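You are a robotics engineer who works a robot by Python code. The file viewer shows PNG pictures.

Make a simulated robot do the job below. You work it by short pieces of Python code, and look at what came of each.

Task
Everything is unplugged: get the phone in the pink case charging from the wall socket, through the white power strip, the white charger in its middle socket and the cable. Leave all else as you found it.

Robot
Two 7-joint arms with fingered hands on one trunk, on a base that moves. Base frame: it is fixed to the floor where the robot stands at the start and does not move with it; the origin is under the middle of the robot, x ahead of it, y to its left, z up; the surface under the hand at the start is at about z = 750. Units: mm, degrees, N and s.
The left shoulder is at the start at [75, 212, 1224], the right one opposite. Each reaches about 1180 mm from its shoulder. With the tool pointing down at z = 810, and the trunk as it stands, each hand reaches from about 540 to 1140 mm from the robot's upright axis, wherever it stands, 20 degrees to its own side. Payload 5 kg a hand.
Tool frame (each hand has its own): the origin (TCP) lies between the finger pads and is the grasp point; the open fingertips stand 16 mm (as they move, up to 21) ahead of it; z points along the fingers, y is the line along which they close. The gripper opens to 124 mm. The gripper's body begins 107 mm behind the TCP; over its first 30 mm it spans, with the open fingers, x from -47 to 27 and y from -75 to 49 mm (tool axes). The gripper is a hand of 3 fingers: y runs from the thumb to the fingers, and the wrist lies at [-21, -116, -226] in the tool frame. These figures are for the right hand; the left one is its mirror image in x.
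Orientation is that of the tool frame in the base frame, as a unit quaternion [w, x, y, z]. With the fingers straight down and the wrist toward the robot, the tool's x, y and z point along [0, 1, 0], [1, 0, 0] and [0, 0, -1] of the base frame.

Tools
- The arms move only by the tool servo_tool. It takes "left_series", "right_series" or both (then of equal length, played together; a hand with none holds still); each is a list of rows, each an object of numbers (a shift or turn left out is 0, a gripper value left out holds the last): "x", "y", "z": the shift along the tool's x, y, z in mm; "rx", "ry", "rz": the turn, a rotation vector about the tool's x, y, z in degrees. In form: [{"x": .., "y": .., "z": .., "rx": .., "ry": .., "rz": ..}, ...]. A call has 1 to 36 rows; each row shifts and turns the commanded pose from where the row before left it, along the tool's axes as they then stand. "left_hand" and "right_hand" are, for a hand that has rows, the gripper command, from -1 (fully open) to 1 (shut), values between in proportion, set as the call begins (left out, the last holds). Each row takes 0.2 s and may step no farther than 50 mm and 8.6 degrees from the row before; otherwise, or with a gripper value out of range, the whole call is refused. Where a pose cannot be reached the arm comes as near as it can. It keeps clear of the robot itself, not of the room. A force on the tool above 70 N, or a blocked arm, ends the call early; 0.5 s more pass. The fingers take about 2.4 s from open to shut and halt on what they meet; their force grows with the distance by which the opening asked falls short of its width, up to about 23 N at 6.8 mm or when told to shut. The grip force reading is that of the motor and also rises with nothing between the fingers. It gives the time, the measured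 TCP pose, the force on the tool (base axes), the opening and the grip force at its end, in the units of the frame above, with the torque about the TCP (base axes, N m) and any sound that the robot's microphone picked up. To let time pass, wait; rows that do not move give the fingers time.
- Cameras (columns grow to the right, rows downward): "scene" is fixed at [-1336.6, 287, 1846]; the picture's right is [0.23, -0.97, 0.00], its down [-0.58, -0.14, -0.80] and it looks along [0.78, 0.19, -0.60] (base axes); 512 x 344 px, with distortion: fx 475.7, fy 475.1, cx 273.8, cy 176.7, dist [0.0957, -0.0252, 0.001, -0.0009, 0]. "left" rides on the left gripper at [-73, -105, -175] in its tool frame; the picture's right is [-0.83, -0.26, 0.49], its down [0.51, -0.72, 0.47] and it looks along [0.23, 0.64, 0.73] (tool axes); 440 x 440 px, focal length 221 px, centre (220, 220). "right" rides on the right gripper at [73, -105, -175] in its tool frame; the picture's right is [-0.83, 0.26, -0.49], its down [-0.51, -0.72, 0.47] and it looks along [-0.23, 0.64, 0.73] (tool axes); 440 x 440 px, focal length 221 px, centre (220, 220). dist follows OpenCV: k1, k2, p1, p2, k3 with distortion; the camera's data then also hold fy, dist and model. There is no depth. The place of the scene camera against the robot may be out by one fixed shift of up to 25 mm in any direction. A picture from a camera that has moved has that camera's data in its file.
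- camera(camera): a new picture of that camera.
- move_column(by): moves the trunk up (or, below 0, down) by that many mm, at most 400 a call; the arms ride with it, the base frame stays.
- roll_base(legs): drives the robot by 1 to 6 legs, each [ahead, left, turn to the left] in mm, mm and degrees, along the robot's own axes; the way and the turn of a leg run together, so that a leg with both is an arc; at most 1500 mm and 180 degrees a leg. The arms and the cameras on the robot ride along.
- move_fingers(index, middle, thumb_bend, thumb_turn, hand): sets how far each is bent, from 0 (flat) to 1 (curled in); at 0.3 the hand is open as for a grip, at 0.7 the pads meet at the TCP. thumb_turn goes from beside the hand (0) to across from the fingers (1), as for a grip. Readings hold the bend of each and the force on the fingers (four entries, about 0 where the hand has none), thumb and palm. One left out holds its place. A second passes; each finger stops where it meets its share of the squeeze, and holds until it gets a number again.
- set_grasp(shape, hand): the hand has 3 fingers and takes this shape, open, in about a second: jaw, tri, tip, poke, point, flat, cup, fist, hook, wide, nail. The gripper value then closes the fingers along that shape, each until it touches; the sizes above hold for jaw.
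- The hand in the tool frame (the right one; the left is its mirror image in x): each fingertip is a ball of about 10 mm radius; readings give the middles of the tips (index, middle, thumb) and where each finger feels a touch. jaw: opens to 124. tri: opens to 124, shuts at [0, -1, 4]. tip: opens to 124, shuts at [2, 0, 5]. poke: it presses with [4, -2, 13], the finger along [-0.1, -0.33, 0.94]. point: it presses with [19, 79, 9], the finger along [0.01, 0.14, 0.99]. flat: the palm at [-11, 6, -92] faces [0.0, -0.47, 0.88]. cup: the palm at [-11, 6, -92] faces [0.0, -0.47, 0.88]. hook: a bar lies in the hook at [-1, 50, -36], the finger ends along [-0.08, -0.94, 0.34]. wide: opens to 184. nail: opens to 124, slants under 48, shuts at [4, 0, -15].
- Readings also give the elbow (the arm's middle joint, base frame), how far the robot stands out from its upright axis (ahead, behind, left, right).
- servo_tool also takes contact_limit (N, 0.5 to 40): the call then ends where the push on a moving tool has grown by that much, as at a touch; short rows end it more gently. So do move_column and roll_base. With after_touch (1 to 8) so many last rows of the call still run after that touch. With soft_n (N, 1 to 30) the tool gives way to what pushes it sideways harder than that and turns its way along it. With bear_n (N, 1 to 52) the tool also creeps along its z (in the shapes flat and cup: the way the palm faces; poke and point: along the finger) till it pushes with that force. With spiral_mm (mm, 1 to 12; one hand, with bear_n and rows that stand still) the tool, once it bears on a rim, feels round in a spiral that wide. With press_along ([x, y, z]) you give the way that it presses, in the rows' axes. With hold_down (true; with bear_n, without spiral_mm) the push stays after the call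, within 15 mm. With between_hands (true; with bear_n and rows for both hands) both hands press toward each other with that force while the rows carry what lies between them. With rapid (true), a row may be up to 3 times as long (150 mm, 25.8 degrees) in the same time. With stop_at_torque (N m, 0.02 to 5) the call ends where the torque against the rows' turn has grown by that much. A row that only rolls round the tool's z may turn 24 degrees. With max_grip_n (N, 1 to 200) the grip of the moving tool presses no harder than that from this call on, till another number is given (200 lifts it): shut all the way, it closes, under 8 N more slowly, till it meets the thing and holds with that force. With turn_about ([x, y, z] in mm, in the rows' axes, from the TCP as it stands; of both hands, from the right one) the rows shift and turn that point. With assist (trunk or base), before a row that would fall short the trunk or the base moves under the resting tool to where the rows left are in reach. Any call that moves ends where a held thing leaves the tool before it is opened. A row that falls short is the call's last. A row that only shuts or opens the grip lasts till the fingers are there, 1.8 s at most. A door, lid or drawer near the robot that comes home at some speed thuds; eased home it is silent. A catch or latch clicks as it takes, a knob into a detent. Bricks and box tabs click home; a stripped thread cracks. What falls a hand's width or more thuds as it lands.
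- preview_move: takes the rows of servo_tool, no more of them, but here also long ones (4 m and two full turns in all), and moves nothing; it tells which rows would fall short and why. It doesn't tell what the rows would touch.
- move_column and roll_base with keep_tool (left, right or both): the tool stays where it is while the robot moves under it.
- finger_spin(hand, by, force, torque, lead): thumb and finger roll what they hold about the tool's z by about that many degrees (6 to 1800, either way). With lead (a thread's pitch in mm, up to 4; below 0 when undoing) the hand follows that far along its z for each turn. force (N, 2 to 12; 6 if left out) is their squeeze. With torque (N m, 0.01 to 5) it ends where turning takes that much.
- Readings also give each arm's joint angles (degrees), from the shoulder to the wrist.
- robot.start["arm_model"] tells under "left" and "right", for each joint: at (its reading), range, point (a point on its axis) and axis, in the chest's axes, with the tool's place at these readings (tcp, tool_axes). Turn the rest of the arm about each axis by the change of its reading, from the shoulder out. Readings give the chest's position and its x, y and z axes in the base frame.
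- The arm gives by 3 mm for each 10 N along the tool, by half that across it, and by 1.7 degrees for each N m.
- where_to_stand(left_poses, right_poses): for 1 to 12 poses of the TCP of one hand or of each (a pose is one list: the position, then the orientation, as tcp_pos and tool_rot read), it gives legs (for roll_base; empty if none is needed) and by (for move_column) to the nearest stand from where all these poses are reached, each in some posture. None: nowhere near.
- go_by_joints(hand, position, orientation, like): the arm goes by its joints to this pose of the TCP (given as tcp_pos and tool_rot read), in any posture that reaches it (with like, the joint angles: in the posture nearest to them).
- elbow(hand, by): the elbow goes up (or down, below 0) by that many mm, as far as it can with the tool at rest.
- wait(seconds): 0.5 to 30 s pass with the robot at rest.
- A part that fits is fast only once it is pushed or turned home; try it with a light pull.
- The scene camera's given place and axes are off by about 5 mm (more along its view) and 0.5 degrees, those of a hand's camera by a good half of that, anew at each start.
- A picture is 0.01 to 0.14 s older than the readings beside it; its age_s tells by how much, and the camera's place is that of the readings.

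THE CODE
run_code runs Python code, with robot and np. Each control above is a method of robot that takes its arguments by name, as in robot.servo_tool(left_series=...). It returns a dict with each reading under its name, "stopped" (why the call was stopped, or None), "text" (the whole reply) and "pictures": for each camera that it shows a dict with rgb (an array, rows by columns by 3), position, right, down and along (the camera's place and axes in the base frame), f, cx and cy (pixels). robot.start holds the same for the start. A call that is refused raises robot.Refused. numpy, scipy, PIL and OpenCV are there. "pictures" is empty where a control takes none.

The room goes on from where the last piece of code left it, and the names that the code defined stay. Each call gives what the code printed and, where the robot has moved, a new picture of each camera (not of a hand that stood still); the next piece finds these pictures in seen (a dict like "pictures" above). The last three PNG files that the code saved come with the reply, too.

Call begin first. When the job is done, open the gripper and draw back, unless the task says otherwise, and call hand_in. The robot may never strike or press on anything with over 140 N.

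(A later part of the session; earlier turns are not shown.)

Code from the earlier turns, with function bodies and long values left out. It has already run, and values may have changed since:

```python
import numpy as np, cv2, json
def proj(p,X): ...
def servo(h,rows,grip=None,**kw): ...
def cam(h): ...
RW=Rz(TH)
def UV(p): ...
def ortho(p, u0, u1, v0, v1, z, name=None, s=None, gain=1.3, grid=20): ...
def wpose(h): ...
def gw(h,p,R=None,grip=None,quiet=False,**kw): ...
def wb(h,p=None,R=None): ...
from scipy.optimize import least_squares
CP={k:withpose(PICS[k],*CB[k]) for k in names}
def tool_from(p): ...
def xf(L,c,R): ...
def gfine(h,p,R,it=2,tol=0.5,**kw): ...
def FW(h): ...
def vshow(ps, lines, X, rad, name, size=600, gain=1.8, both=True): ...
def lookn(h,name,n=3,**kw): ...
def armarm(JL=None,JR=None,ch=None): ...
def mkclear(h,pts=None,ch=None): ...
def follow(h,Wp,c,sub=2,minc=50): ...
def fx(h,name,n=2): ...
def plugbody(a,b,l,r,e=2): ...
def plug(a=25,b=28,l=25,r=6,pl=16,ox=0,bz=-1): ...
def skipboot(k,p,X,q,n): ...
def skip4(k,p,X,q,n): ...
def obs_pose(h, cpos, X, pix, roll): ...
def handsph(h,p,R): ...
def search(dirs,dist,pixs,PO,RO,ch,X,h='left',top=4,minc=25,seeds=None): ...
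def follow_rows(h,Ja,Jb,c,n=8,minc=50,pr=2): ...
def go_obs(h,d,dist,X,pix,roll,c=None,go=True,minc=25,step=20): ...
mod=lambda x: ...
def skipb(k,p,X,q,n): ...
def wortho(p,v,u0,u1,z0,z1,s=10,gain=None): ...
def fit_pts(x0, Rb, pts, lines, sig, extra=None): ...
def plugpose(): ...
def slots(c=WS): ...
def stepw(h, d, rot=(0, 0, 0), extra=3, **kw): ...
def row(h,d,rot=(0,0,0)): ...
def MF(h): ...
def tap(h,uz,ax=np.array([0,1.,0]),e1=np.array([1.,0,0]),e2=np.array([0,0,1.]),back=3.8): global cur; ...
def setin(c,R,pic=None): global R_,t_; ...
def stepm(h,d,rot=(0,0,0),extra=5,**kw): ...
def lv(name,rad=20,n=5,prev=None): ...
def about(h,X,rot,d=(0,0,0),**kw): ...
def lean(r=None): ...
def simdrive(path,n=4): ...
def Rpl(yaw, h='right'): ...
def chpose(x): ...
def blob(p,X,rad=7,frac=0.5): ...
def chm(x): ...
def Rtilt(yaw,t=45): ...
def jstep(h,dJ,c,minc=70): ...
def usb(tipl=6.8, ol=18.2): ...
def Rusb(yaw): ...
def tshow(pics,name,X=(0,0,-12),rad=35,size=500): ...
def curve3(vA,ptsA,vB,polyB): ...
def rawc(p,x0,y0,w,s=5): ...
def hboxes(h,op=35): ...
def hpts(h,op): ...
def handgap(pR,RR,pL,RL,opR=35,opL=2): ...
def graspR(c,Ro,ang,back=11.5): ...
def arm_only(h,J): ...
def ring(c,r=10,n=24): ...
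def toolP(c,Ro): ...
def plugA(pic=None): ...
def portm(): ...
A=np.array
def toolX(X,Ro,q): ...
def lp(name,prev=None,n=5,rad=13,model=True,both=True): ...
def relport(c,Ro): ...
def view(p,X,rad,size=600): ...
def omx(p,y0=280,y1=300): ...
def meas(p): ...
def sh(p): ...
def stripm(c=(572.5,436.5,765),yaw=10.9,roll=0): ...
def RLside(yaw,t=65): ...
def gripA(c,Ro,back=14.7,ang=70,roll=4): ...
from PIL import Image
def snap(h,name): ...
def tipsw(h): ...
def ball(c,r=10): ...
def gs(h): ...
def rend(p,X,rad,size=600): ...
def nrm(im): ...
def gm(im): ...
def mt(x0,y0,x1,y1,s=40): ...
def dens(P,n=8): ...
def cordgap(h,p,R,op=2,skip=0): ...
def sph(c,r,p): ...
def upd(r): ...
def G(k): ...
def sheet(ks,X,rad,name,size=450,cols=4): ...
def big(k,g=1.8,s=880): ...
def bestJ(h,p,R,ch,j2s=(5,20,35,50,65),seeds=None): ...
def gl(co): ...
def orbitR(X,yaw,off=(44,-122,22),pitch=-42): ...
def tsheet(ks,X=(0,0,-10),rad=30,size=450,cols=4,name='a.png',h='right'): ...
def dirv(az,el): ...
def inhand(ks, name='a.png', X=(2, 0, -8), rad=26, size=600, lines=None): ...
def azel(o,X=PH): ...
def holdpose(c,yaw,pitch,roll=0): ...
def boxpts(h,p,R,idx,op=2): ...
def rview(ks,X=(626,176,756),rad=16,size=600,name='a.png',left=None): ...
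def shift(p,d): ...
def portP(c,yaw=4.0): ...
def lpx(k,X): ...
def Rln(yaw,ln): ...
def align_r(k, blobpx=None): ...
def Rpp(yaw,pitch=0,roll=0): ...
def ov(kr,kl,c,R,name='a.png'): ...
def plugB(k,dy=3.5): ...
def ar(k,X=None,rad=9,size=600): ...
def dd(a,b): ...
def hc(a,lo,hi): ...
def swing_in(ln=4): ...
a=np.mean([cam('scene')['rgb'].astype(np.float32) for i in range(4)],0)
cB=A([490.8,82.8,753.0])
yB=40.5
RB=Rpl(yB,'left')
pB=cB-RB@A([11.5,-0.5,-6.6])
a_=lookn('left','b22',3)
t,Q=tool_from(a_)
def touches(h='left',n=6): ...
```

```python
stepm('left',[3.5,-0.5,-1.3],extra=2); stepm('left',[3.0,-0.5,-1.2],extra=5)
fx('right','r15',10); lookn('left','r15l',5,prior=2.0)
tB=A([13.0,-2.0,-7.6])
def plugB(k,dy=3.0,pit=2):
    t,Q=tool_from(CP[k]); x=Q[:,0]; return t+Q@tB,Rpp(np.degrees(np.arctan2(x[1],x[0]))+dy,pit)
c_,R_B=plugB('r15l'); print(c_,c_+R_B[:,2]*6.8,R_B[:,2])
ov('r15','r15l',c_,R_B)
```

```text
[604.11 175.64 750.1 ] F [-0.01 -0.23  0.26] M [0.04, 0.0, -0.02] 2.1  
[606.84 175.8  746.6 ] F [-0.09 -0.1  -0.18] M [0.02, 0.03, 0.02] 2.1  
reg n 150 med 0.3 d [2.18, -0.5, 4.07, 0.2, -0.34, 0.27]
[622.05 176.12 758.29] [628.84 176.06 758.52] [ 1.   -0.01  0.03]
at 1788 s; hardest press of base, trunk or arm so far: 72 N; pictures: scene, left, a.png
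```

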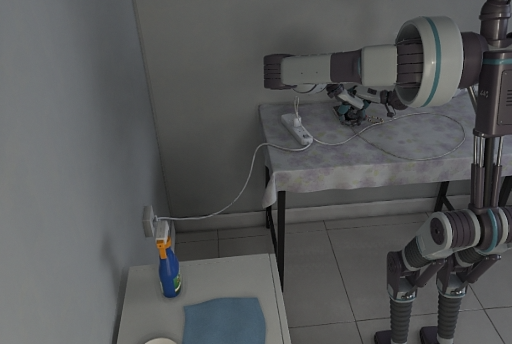

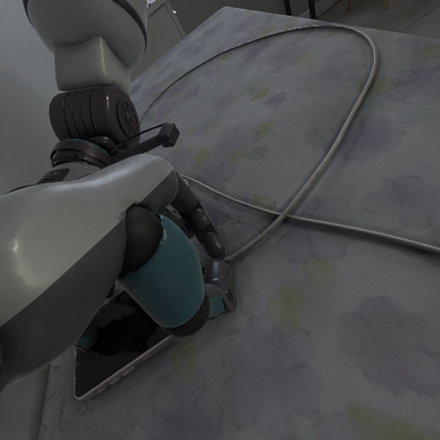

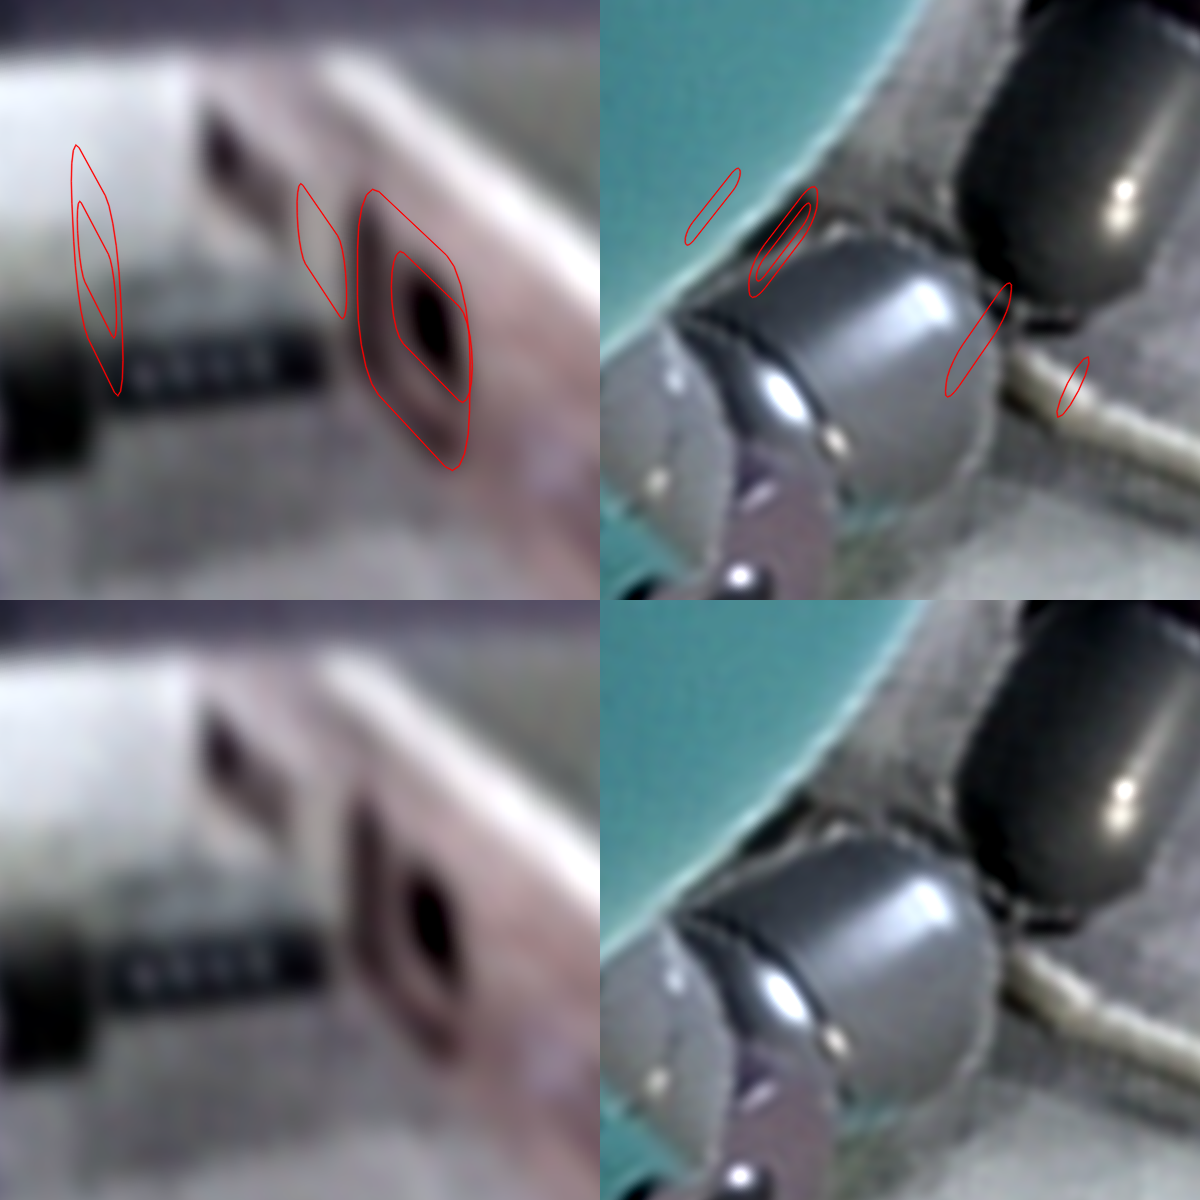

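```python
def edgefit(p,v0,us,sgn,z=761.0,w=4):
    # screen/rim boundary: for each u, the v of the half-way brightness
    out=[]
    g=p['rgb'].astype(np.float32).mean(2)
    for u in us:
        vc=v0+(u-640)*np.tan(np.radians(4)); vs_=vc+sgn*np.linspace(-w,w,81)
        m=proj(p,np.c_[np.full(81,u),vs_,np.full(81,z)]@RW.T).astype(np.float32)
        s=cv2.remap(g,m[None,:,0],m[None,:,1],cv2.INTER_CUBIC)[0]
        lo=np.median(s[:12]); hi=s.max(); i=np.argmax(s>lo+0.45*(hi-lo)); out.append((u,vs_[i],hi-lo))
    out=A(out); out=out[out[:,2]>20]
    s=least_squares(lambda x:(x[0]+x[1]*(out[:,0]-632)-out[:,1])/0.2,[v0,0.07],loss='cauchy')
    return round(s.x[0],2),round(np.degrees(np.arctan(s.x[1])),2),len(out)
for k in ('f1','h3','h4','g1l','c4l','v1','c4'):
    try:
        L_=edgefit(G(k),211,np.arange(655,765,4),1); R_r=edgefit(G(k),143,np.arange(655,765,4),-1); print(k,L_,R_r,'width',round(L_[0]-R_r[0],2),'mid',round((L_[0]+R_r[0])/2,2))
    except Exception as e: print(k,e)
for k in ('b5','r1l','r9l','r10l','r11l','r12l','r13l','r14l','r15l'):
    print(k,edgefit(G(k),211,np.arange(670,765,3),1),tool_from(G(k))[0])
Image.fromarray(np.hstack([ortho(G(k),600,800,150,250,761,s=4.5,gain=1.8,grid=10) for k in ('f1','r12l','r15l')])).save('a.png')
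```

```text
f1 (np.float64(213.18), np.float64(3.99), 28) (np.float64(142.49), np.float64(4.26), 28) width 70.69 mid 177.84
h3 (np.float64(213.21), np.float64(4.01), 28) (np.float64(142.59), np.float64(4.24), 28) width 70.62 mid 177.9
h4 (np.float64(213.44), np.float64(3.96), 28) (np.float64(142.59), np.float64(4.13), 28) width 70.85 mid 178.02
g1l (np.float64(213.18), np.float64(4.15), 28) (np.float64(142.18), np.float64(4.47), 28) width 71.0 mid 177.68
c4l (np.float64(209.23), np.float64(5.3), 22) (np.float64(140.48), np.float64(5.09), 28) width 68.75 mid 174.86
v1 (np.float64(210.99), np.float64(3.94), 28) (np.float64(143.25), np.float64(4.12), 28) width 67.74 mid 177.12
c4 (np.float64(210.53), np.float64(4.83), 28) (np.float64(141.31), np.float64(5.2), 28) width 69.22 mid 175.92
b5 (np.float64(210.84), np.float64(5.06), 32) [580.74 172.53 763.05]
r1l (np.float64(211.02), np.float64(4.96), 32) [605.   174.2  754.29]
r9l (np.float64(210.66), np.float64(5.24), 32) [602.57 175.61 753.22]
r10l (np.float64(210.76), np.float64(5.14), 32) [599.48 174.54 749.72]
r11l (np.float64(210.98), np.float64(4.99), 32) [608.16 175.52 750.23]
r12l (np.float64(210.8), np.float64(5.01), 32) [609.07 173.   747.49]
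r13l (np.float64(210.69), np.float64(4.94), 32) [601.8  174.23 750.28]
r14l (np.float64(210.47), np.float64(5.03), 32) [601.04 175.24 754.43]
r15l (np.float64(210.56), np.float64(5.04), 32) [608.66 174.97 751.2 ]
at 1788 s; hardest press of base, trunk or arm so far: 72 N; pictures: a.png
```

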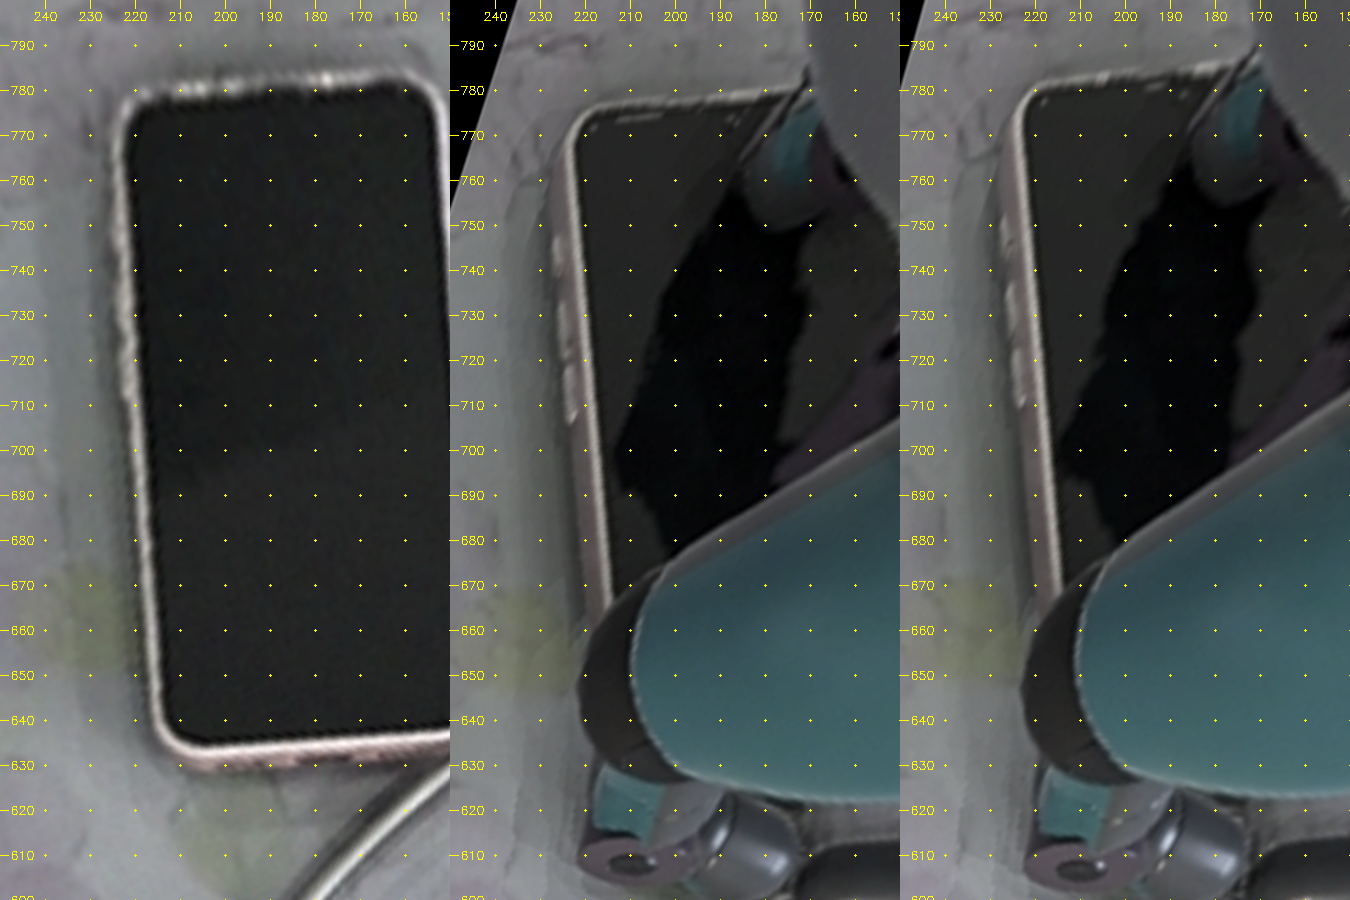

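```python
PH=A([632.2,175.4,756.0])
REF=align_r('r15')[0]; XV=PH-[4,0,-1]
def rfix(p,X,rad,size):
    q=dict(REF); q['rgb']=p['rgb']; return rend(q,X,rad,size)[0]
def gr(im,s=4):
    g=cv2.GaussianBlur(np.log(im.mean(2).clip(0)+25),(0,0),s); return np.dstack([cv2.Sobel(g,cv2.CV_32F,1,0),cv2.Sobel(g,cv2.CV_32F,0,1)])
def tm(T,I):
    r=cv2.matchTemplate(I,T,cv2.TM_CCORR_NORMED); j,i=np.unravel_index(r.argmax(),r.shape); return i,j,float(r.max())
SC=30.; RAD=20; SZ=1200
I0=rfix(REF,XV,RAD,SZ); G0=gr(I0)
PHB=(800,540,1120,900); PLB=(340,625,600,790)
def track(k,show=True):
    I=rfix(G(k),XV,RAD,SZ); Gi=gr(I)
    x0,y0,x1,y1=PHB; i,j,c1=tm(G0[y0:y1,x0:x1],Gi[y0-60:y1+60,x0-60:x1+60]); ph=A([i-60,j-60])
    x0,y0,x1,y1=PLB; i,j,c2=tm(G0[y0:y1,x0:x1],Gi[y0-120:y1+120,x0-250:x1+360]); pl_=A([i-250,j-120])
    d=(pl_-ph)/SC
    if show: print('   ',k,'plug dx,dy(down)',d.round(2),'phone',(ph/SC).round(2),'cc',round(c1,2),round(c2,2))
    TR[k]=(d,ph,I); return d
TR={}
def tview(ks,name='a.png',w=600):
    ims=[]
    for k in ks:
        d,ph,I=TR[k]; x0=330+ph[0]; y0=330+ph[1]; im=nrm(I[y0:y0+540,x0:x0+600]).copy()
        q=A([718-330,622-330]); cv2.drawMarker(im,tuple(int(x) for x in q),(0,255,0),cv2.MARKER_CROSS,10,1); cv2.putText(im,k,(5,18),0,0.6,(255,255,0),2); ims.append(im)
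    while len(ims)%3 and len(ims)>3: ims.append(ims[0]*0)
    Image.fromarray(np.vstack([np.hstack(ims[i:i+3]) for i in range(0,len(ims),3)])).save(name)
im=nrm(I0).copy()
for b_ in (PHB,PLB): cv2.rectangle(im,b_[:2],b_[2:],(255,0,0),1)
Image.fromarray(im).save('b.png')
track('r15'); track('r14')
NS=[0]
def mv(d,rot=None,n=5,extra=4):
    F=stepm('left',d,extra=extra) if rot is None else about('left',PH,rot,d,extra=extra)
    NS[0]+=1; k='m%d'%NS[0]; fx('right',k,n); return F,track(k),k
ks=[mv([1.2,-1.0,0])[2],mv([1.0,0,0])[2]]
tview(['r15']+ks)
```

```text
r15 plug dx,dy(down) [0. 0.] phone [0. 0.] cc 1.0 1.0
    r14 plug dx,dy(down) [-7.9 -3.1] phone [0.1 0.1] cc 0.96 0.88
[607.69 173.78 747.5 ] F [0.21 0.07 0.3 ] M [-0.03, 0.03, 0.02] 2.1  
    m1 plug dx,dy(down) [1.57 0.5 ] phone [0.03 0.1 ] cc 0.97 0.83
[607.99 173.45 747.2 ] F [-0.29 -0.4   0.16] M [-0.04, 0.04, 0.0] 2.1  
    m2 plug dx,dy(down) [2.37 0.93] phone [-0.03  0.13] cc 0.96 0.81
at 1790 s; hardest press of base, trunk or arm so far: 72 N; pictures: scene, b.png, a.png
```

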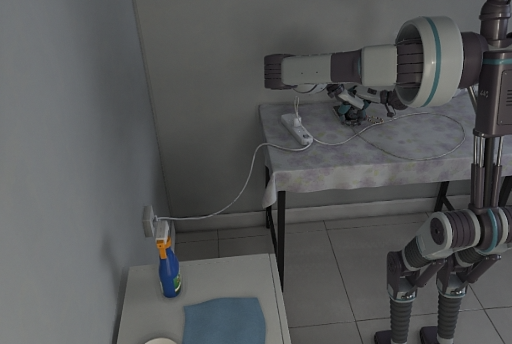

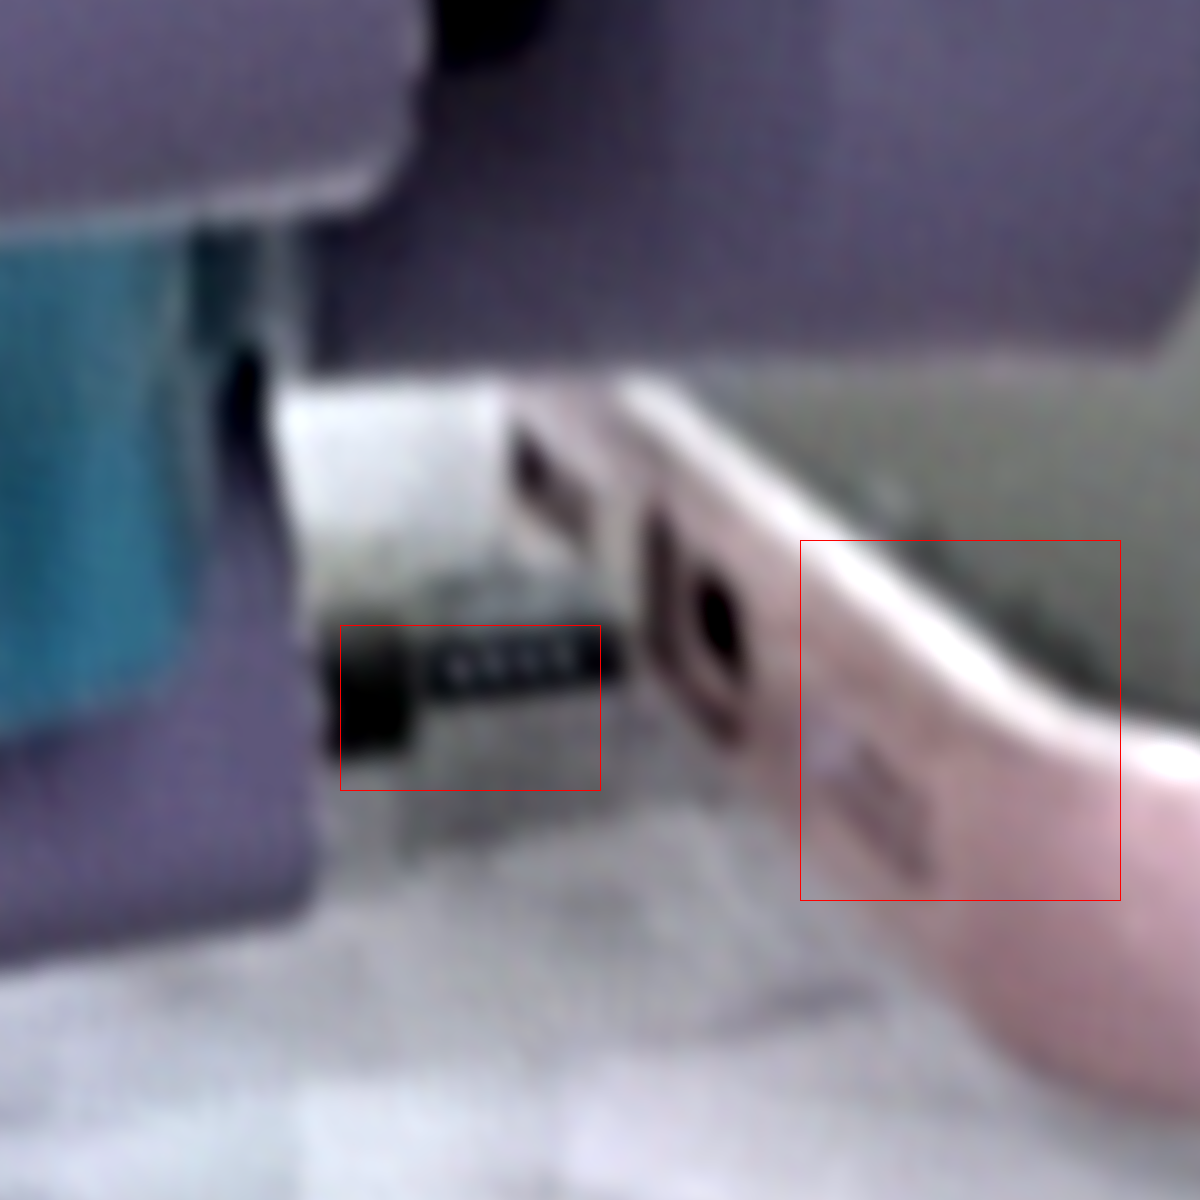

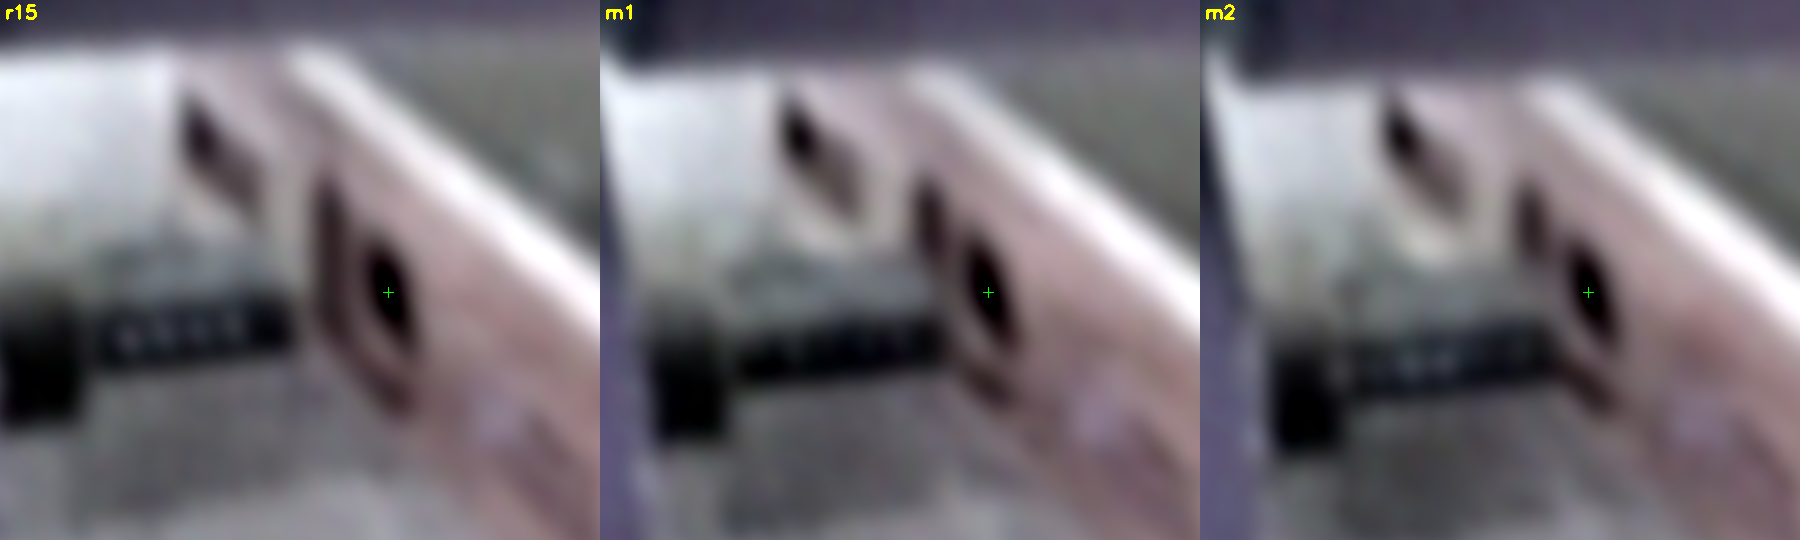

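```python
REFL=CP['r15l']
def ledge(k):
    q=dict(REFL); q['rgb']=G(k)['rgb']; best=None
    for v0 in (209,211,213,215):
        try: e=edgefit(q,v0+0.7,np.arange(675,765,3),1,w=5)
        except Exception: continue
        if best is None or abs(e[0]-v0)<best[0]: best=(abs(e[0]-v0),e)
    return best[1]
E0=ledge('r15l'); print(E0)
MJ=A([[0.97,-0.22,0],[-0.06,-0.28,-0.96],[0,-1,0.47]])
TIP0=A([-3.9,-0.1,0.08])   # tip centre minus port centre in the reference picture
def where(k):
    d=track(k,False); e=ledge(k+'l'); x=np.linalg.solve(MJ,[d[0],d[1],e[0]-E0[0]])+TIP0
    print('    %s tip-port u,v,z'%k,x.round(2),'img',d.round(2),'hand yaw change',round(E0[1]-e[1],1)); return x
def mv(d,rot=None,n=4,extra=4):
    F=stepm('left',d,extra=extra) if rot is None else about('left',PH,rot,d,extra=extra)
    NS[0]+=1; k='m%d'%NS[0]; fx('right',k,n); fx('left',k+'l',2); return F,where(k),k
fx('left','m2l',2); x=where('m2')
```

```text
(np.float64(210.56), np.float64(5.05), 30)
    m2 tip-port u,v,z [-1.9  -2.06 -0.45] img [2.37 0.93] hand yaw change 0.0
at 1790 s; hardest press of base, trunk or arm so far: 72 N; pictures: none, as the robot has not moved
```

```python
ks=[]; goal=A([-1.2,-1.2,0.15])
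for i in range(8):
    e=goal-x
    if abs(e[0])<0.5 and abs(e[1])<0.6 and abs(e[2])<0.18: break
    F,x,k=mv([np.clip(e[0]*0.6,-0.7,0.7),np.clip(e[1]*0.6,-0.7,0.7),np.clip(e[2]*0.7,-0.6,0.6)]); ks.append(k)
    if F[0]<-1.2: break
tview(ks[-3:])
```

```text
[609.97 174.74 748.4 ] F [-1.61 -0.29  0.06] M [-0.01, -0.02, 0.03] 2.1  
    m3 tip-port u,v,z [-1.05 -1.48  0.41] img [ 3.07 -0.1 ] hand yaw change -0.0
at 1791 s; hardest press of base, trunk or arm so far: 72 N; pictures: scene, a.png
```

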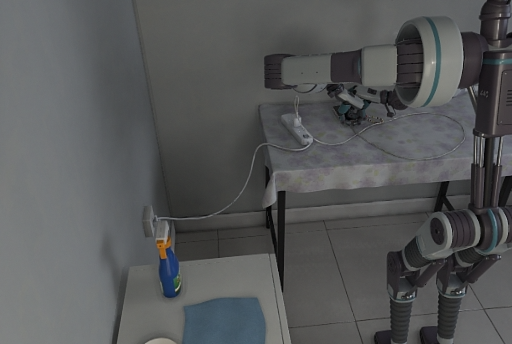

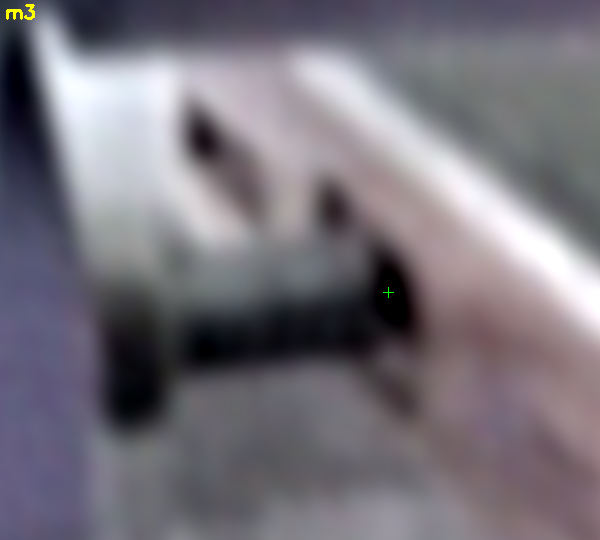

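```python
ks=[]
for i in range(5):
    F,x,k=mv([0.0 if F[0]<-1.0 else 0.3,0,-0.25]); ks.append(k)
    if x[0]>-0.5 or x[2]<-0.35: break
touches(); tview(ks[-3:])
```

```text
[609.97 174.74 748.4 ] F [-1.98  0.03  0.15] M [0.03, -0.01, 0.0] 2.1  
    m4 tip-port u,v,z [-0.99 -1.49  0.48] img [ 3.13 -0.17] hand yaw change 0.0
[608.62 174.28 747.6 ] F [-0.15  0.33  0.06] M [-0.0, 0.02, -0.03] 2.1  
    m5 tip-port u,v,z [-1.02 -0.88 -0.32] img [2.97 0.43] hand yaw change 0.2
[608.55 174.09 747.6 ] F [-0.06 -0.18 -0.12] M [0.02, 0.02, 0.04] 2.1  
    m6 tip-port u,v,z [-1.35 -0.96 -0.18] img [2.67 0.33] hand yaw change 0.2
[610.83 174.21 746.4 ] F [-1.09 -0.06  0.3 ] M [0.0, 0.0, 0.02] 2.1  
    m7 tip-port u,v,z [-0.54 -1.33 -0.57] img [3.53 0.77] hand yaw change -0.2
touch [[-2.1, 4.1, -6.7], [0.2, -6.1, -7.2]] roll 2.8 w 2.1
at 1797 s; hardest press of base, trunk or arm so far: 72 N; pictures: scene, a.png
```

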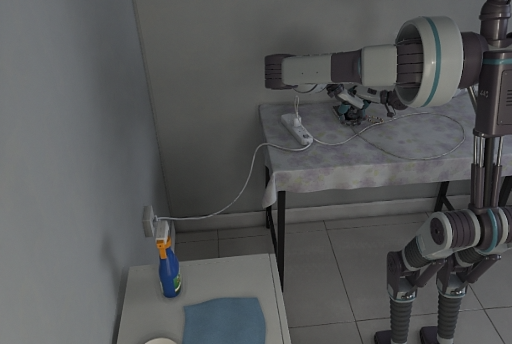

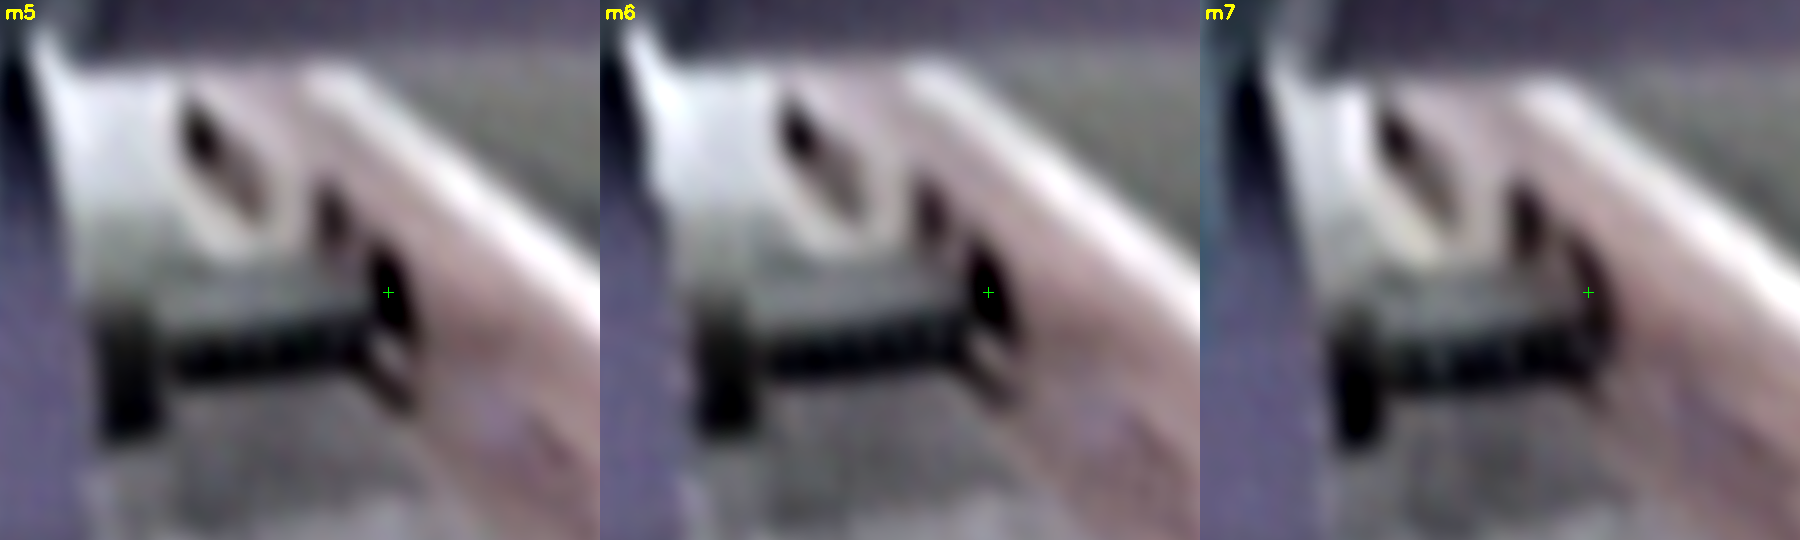

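```python
ks=[]
for i in range(6):
    F,x,k=mv([0.0 if F[0]<-1.5 else 0.35,0.4,0.12 if x[2]<-0.25 else 0]); ks.append(k)
    if x[0]>0.4 or x[1]>0.3 or abs(F[1])>1.5: break
touches(); tview(ks[-3:])
```

```text
[610.93 174.17 746.4 ] F [-0.54 -0.22 -0.2 ] M [0.04, 0.01, 0.07] 2.1  
    m8 tip-port u,v,z [-0.6  -1.45 -0.39] img [3.5  0.63] hand yaw change -0.1
[611.93 174.86 747.8 ] F [-1.44 -0.69 -0.11] M [-0.02, -0.02, 0.0] 2.1  
    m9 tip-port u,v,z [-0.81 -0.88 -0.44] img [3.17 0.53] hand yaw change 0.1
[612.03 174.83 747.9 ] F [-1.57 -0.75 -0.47] M [0.01, -0.03, 0.01] 2.1  
    m10 tip-port u,v,z [-0.75 -0.92 -0.47] img [3.23 0.57] hand yaw change 0.1
[612.03 174.83 747.9 ] F [-1.79 -0.96 -0.6 ] M [-0.01, 0.01, 0.0] 2.1  
    m11 tip-port u,v,z [-0.78 -0.89 -0.44] img [3.2  0.53] hand yaw change 0.1
[611.93 176.57 748.1 ] F [-2.   -0.9  -0.27] M [-0.02, 0.02, 0.01] 2.1  
    m12 tip-port u,v,z [-0.36 -0.69 -0.42] img [3.57 0.43] hand yaw change 0.4
[611.99 176.44 748.1 ] F [-1.74 -0.89 -0.64] M [0.03, -0.01, 0.03] 2.1  
    m13 tip-port u,v,z [-0.35 -0.8  -0.46] img [3.6 0.5] hand yaw change 0.5
touch [[-2.1, 4.0, -6.9], [-0.9, -5.8, -7.0]] roll 0.8 w 2.1
at 1806 s; hardest press of base, trunk or arm so far: 72 N; pictures: scene, a.png
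```

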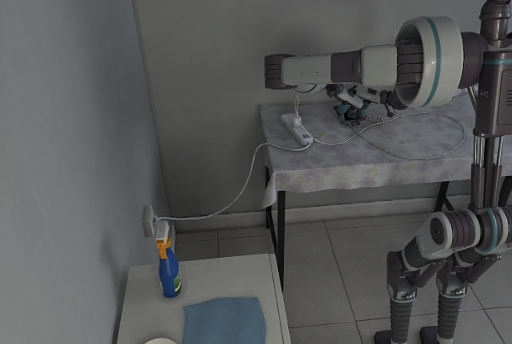

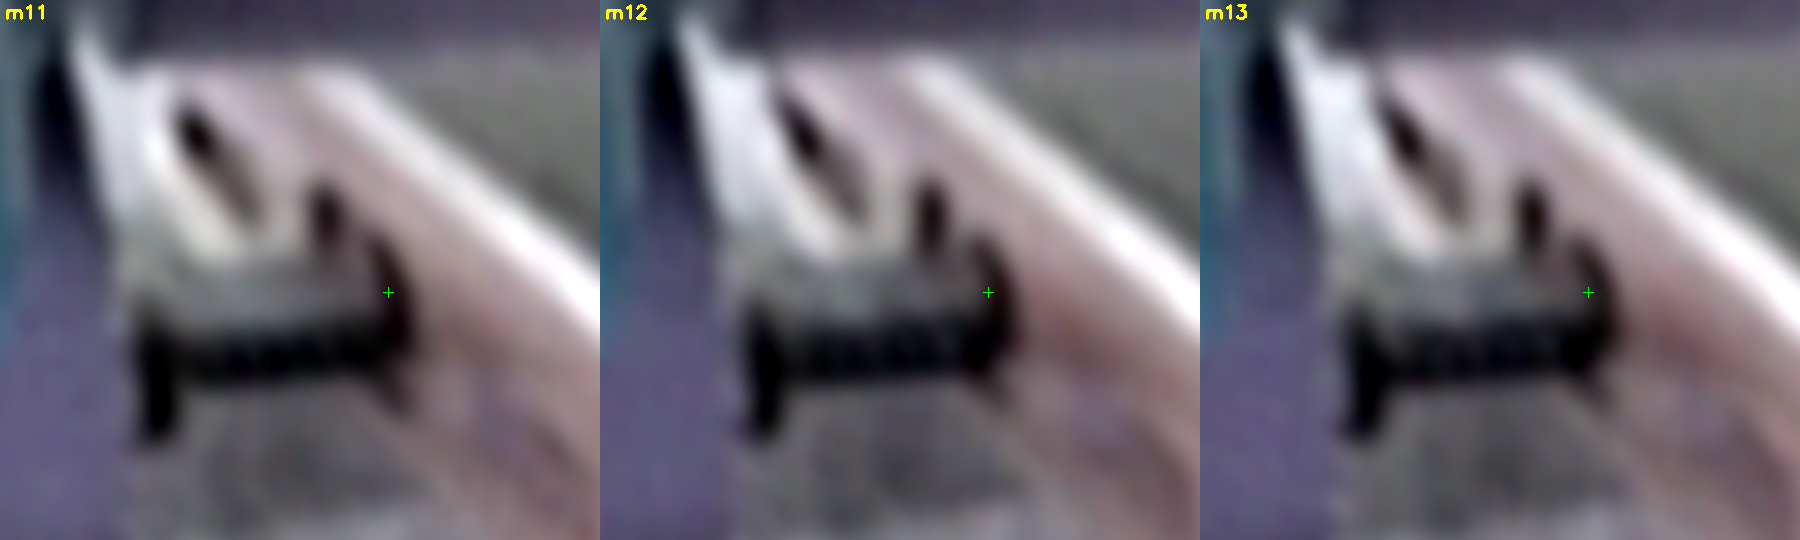

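```python
ks=[]
for i in range(8):
    du=-0.15 if F[0]<-1.7 else (0.3 if F[0]>-0.9 else 0)
    F,x,k=mv([du,0.15 if (F[1]>-1.0 and x[1]<0) else 0,0.3]); ks.append(k)
    if x[0]>0.3 or x[2]>0.05 or F[2]<-1.6: break
touches(); tview(ks[-3:])
```

```text
[611.72 176.87 748.2 ] F [-0.93 -0.96 -0.73] M [-0.01, 0.04, 0.0] 2.1  
    m14 tip-port u,v,z [-0.15 -0.83 -0.53] img [3.8  0.57] hand yaw change 0.6
[611.75 176.96 748.1 ] F [-1.14 -0.44 -0.58] M [0.01, 0.01, 0.04] 2.1  
    m15 tip-port u,v,z [-0.31 -0.8  -0.43] img [3.63 0.47] hand yaw change 0.6
[611.52 176.62 748.1 ] F [-2.08 -0.75 -0.52] M [0.01, 0.01, 0.04] 2.1  
    m16 tip-port u,v,z [-0.33 -0.74 -0.34] img [3.6  0.37] hand yaw change 0.8
[611.6  176.27 748.4 ] F [-2.13 -0.51 -1.2 ] M [-0.01, 0.0, -0.01] 2.1  
    m17 tip-port u,v,z [-0.32 -0.84 -0.2 ] img [3.63 0.27] hand yaw change 0.7
[611.6  176.27 748.4 ] F [-1.64 -0.44 -1.17] M [-0.02, -0.02, 0.01] 2.1  
    m18 tip-port u,v,z [-0.3  -0.91 -0.29] img [3.67 0.37] hand yaw change 0.7
[611.51 176.3  748.4 ] F [-1.69 -0.57 -1.33] M [0.0, 0.0, 0.03] 2.1  
    m19 tip-port u,v,z [-0.28 -0.95 -0.32] img [3.7 0.4] hand yaw change 0.7
[612.27 177.19 748.5 ] F [-1.64 -0.37 -1.04] M [0.0, -0.02, 0.01] 0.6  
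    m20 tip-port u,v,z [-1.77 -3.12 -4.1 ] img [2.73 4.73] hand yaw change 0.8
[611.2  177.48 747.9 ] F [-0.25 -1.11 -0.95] M [0.04, 0.01, 0.0] 0.2  
    m21 tip-port u,v,z [ 0.33 -1.   -0.23] img [4.3 0.3] hand yaw change 0.9
touch [[-1.0, 4.1, -5.9], [0.0, -5.9, -6.9]] roll 5.6 w 0.2
at 1817 s; hardest press of base, trunk or arm so far: 72 N; pictures: scene, a.png
```

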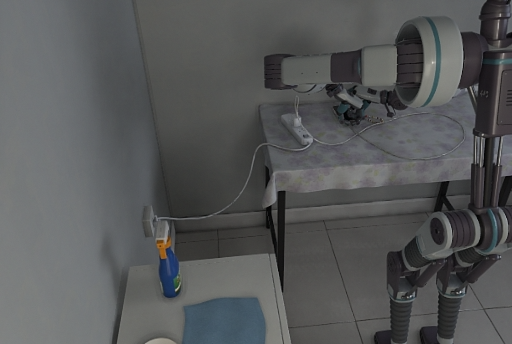

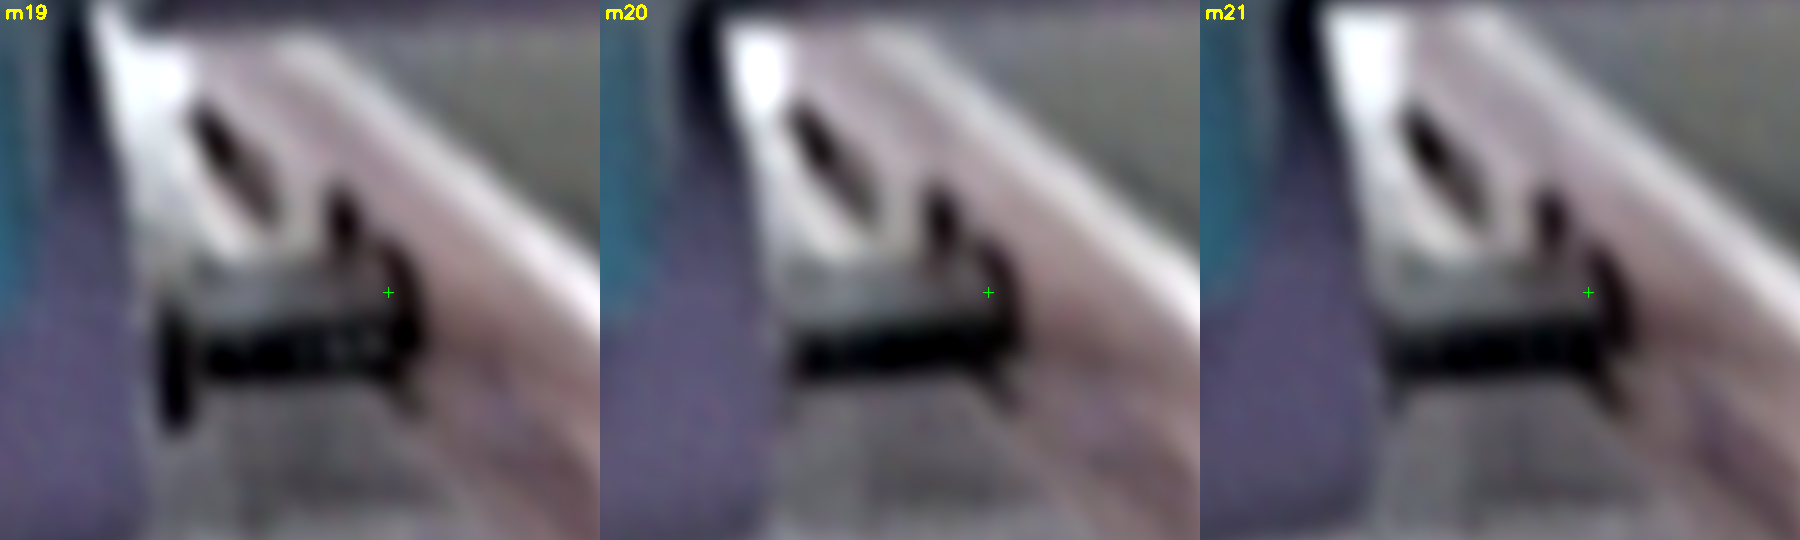

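```python
gs('left')
F=stepm('left',[0.3,-0.3,-0.7]); F=stepm('left',[0.2,-0.2,-0.6]); gs('left'); print(FW('right'))
fx('right','m22',8); lookn('left','m22l',5,verbose=False); where('m22')
inhand(['r15l','m13l','m22l'],'b.png')
ims=[nrm(rfix(G(k),PH-[3,0,0],11,600)) for k in ('r15','m13','m22')]; Image.fromarray(np.hstack(ims)).save('a.png')
```

```text
left w 0.2 g 5.0 [5.7, 0.0, 0.0, 0.0, 6.9, 0.0] tips [[-5.9, 9.6, -13.2], [12.6, -2.4, -69.4], [-3.6, -14.1, -15.2]] touch [[-0.5, 4.6, -6.5], None, [-0.2, -5.3, -6.6]] F [ 0.65 -0.66 -0.98]
[611.38 177.1  747.5 ] F [-0.37 -0.64 -0.32] M [-0.04, 0.06, 0.02] 0.2  
[611.38 177.1  747.5 ] F [-0.88 -0.4  -0.18] M [-0.01, 0.0, 0.0] 0.2  
left w 0.2 g 4.7 [5.6, 0.0, 0.0, 0.0, 6.3, 0.1] tips [[-5.9, 9.6, -13.2], [12.6, -2.4, -69.4], [-3.6, -14.1, -15.2]] touch [[-1.1, 3.7, -5.9], None, [-1.6, -5.5, -6.8]] F [-0.88 -0.4  -0.18]
[ 0.27 -0.42  9.9 ]
    m22 tip-port u,v,z [ 0.09 -1.15 -0.28] img [4.1 0.4] hand yaw change 1.0
at 1819 s; hardest press of base, trunk or arm so far: 72 N; pictures: scene, b.png, a.png
```

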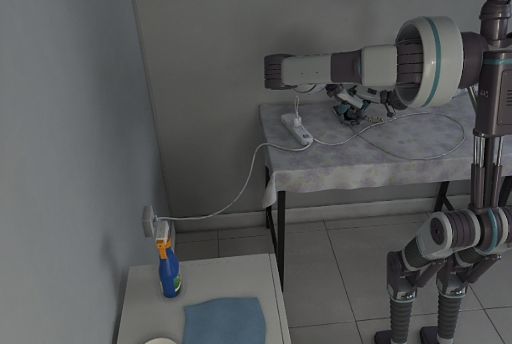

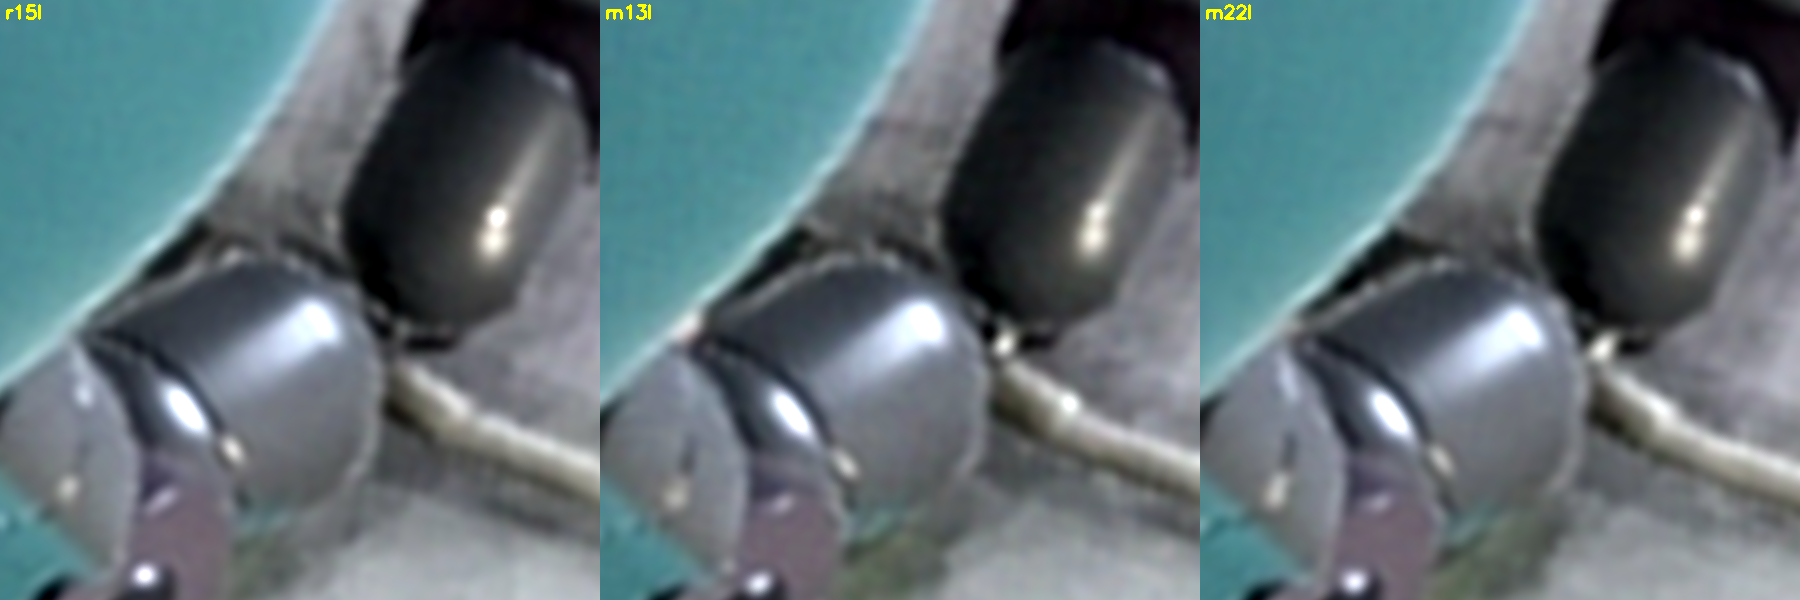

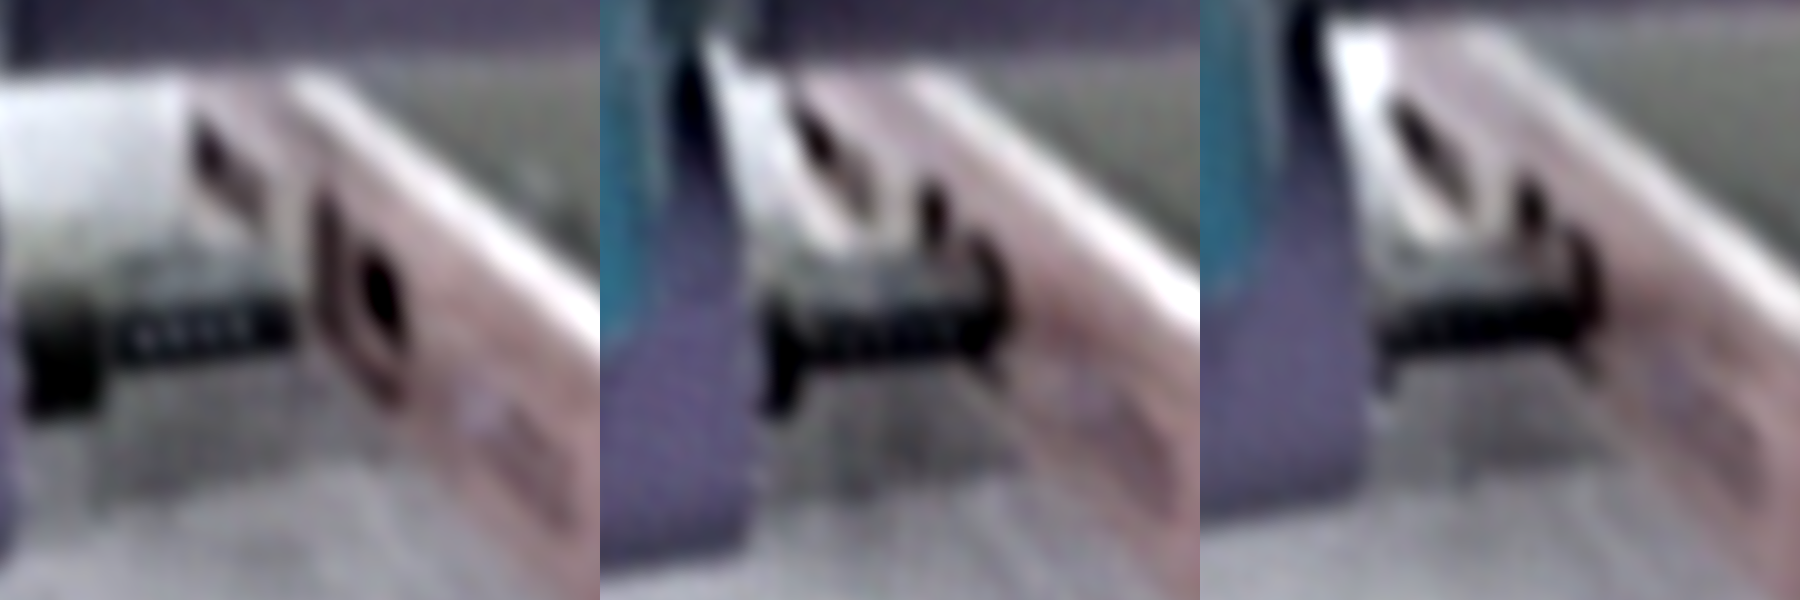

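```python
r=servo('left',[{}]*4)
print(wpose('left'), MF('left'))
fx('right','n0',4); fx('left','n0l',2)
print(XV,RAD,SZ)
I=rfix(G('n0'),XV,RAD,SZ)
Image.fromarray(nrm(I)).save('a.png')
Image.fromarray(np.hstack([big('n0',1.3),big('n0l',1.3)])).save('b.png')
```

```text
(array([611.38, 177.1 , 747.5 ]), array([[ 1.  , -0.06, -0.05],
       [-0.06, -1.  ,  0.  ],
       [-0.05, -0.  , -1.  ]])) [-0.92 -0.35 -0.09]
[628.2 175.4 757. ] 20 1200
at 1820 s; hardest press of base, trunk or arm so far: 72 N; pictures: scene, a.png, b.png
```

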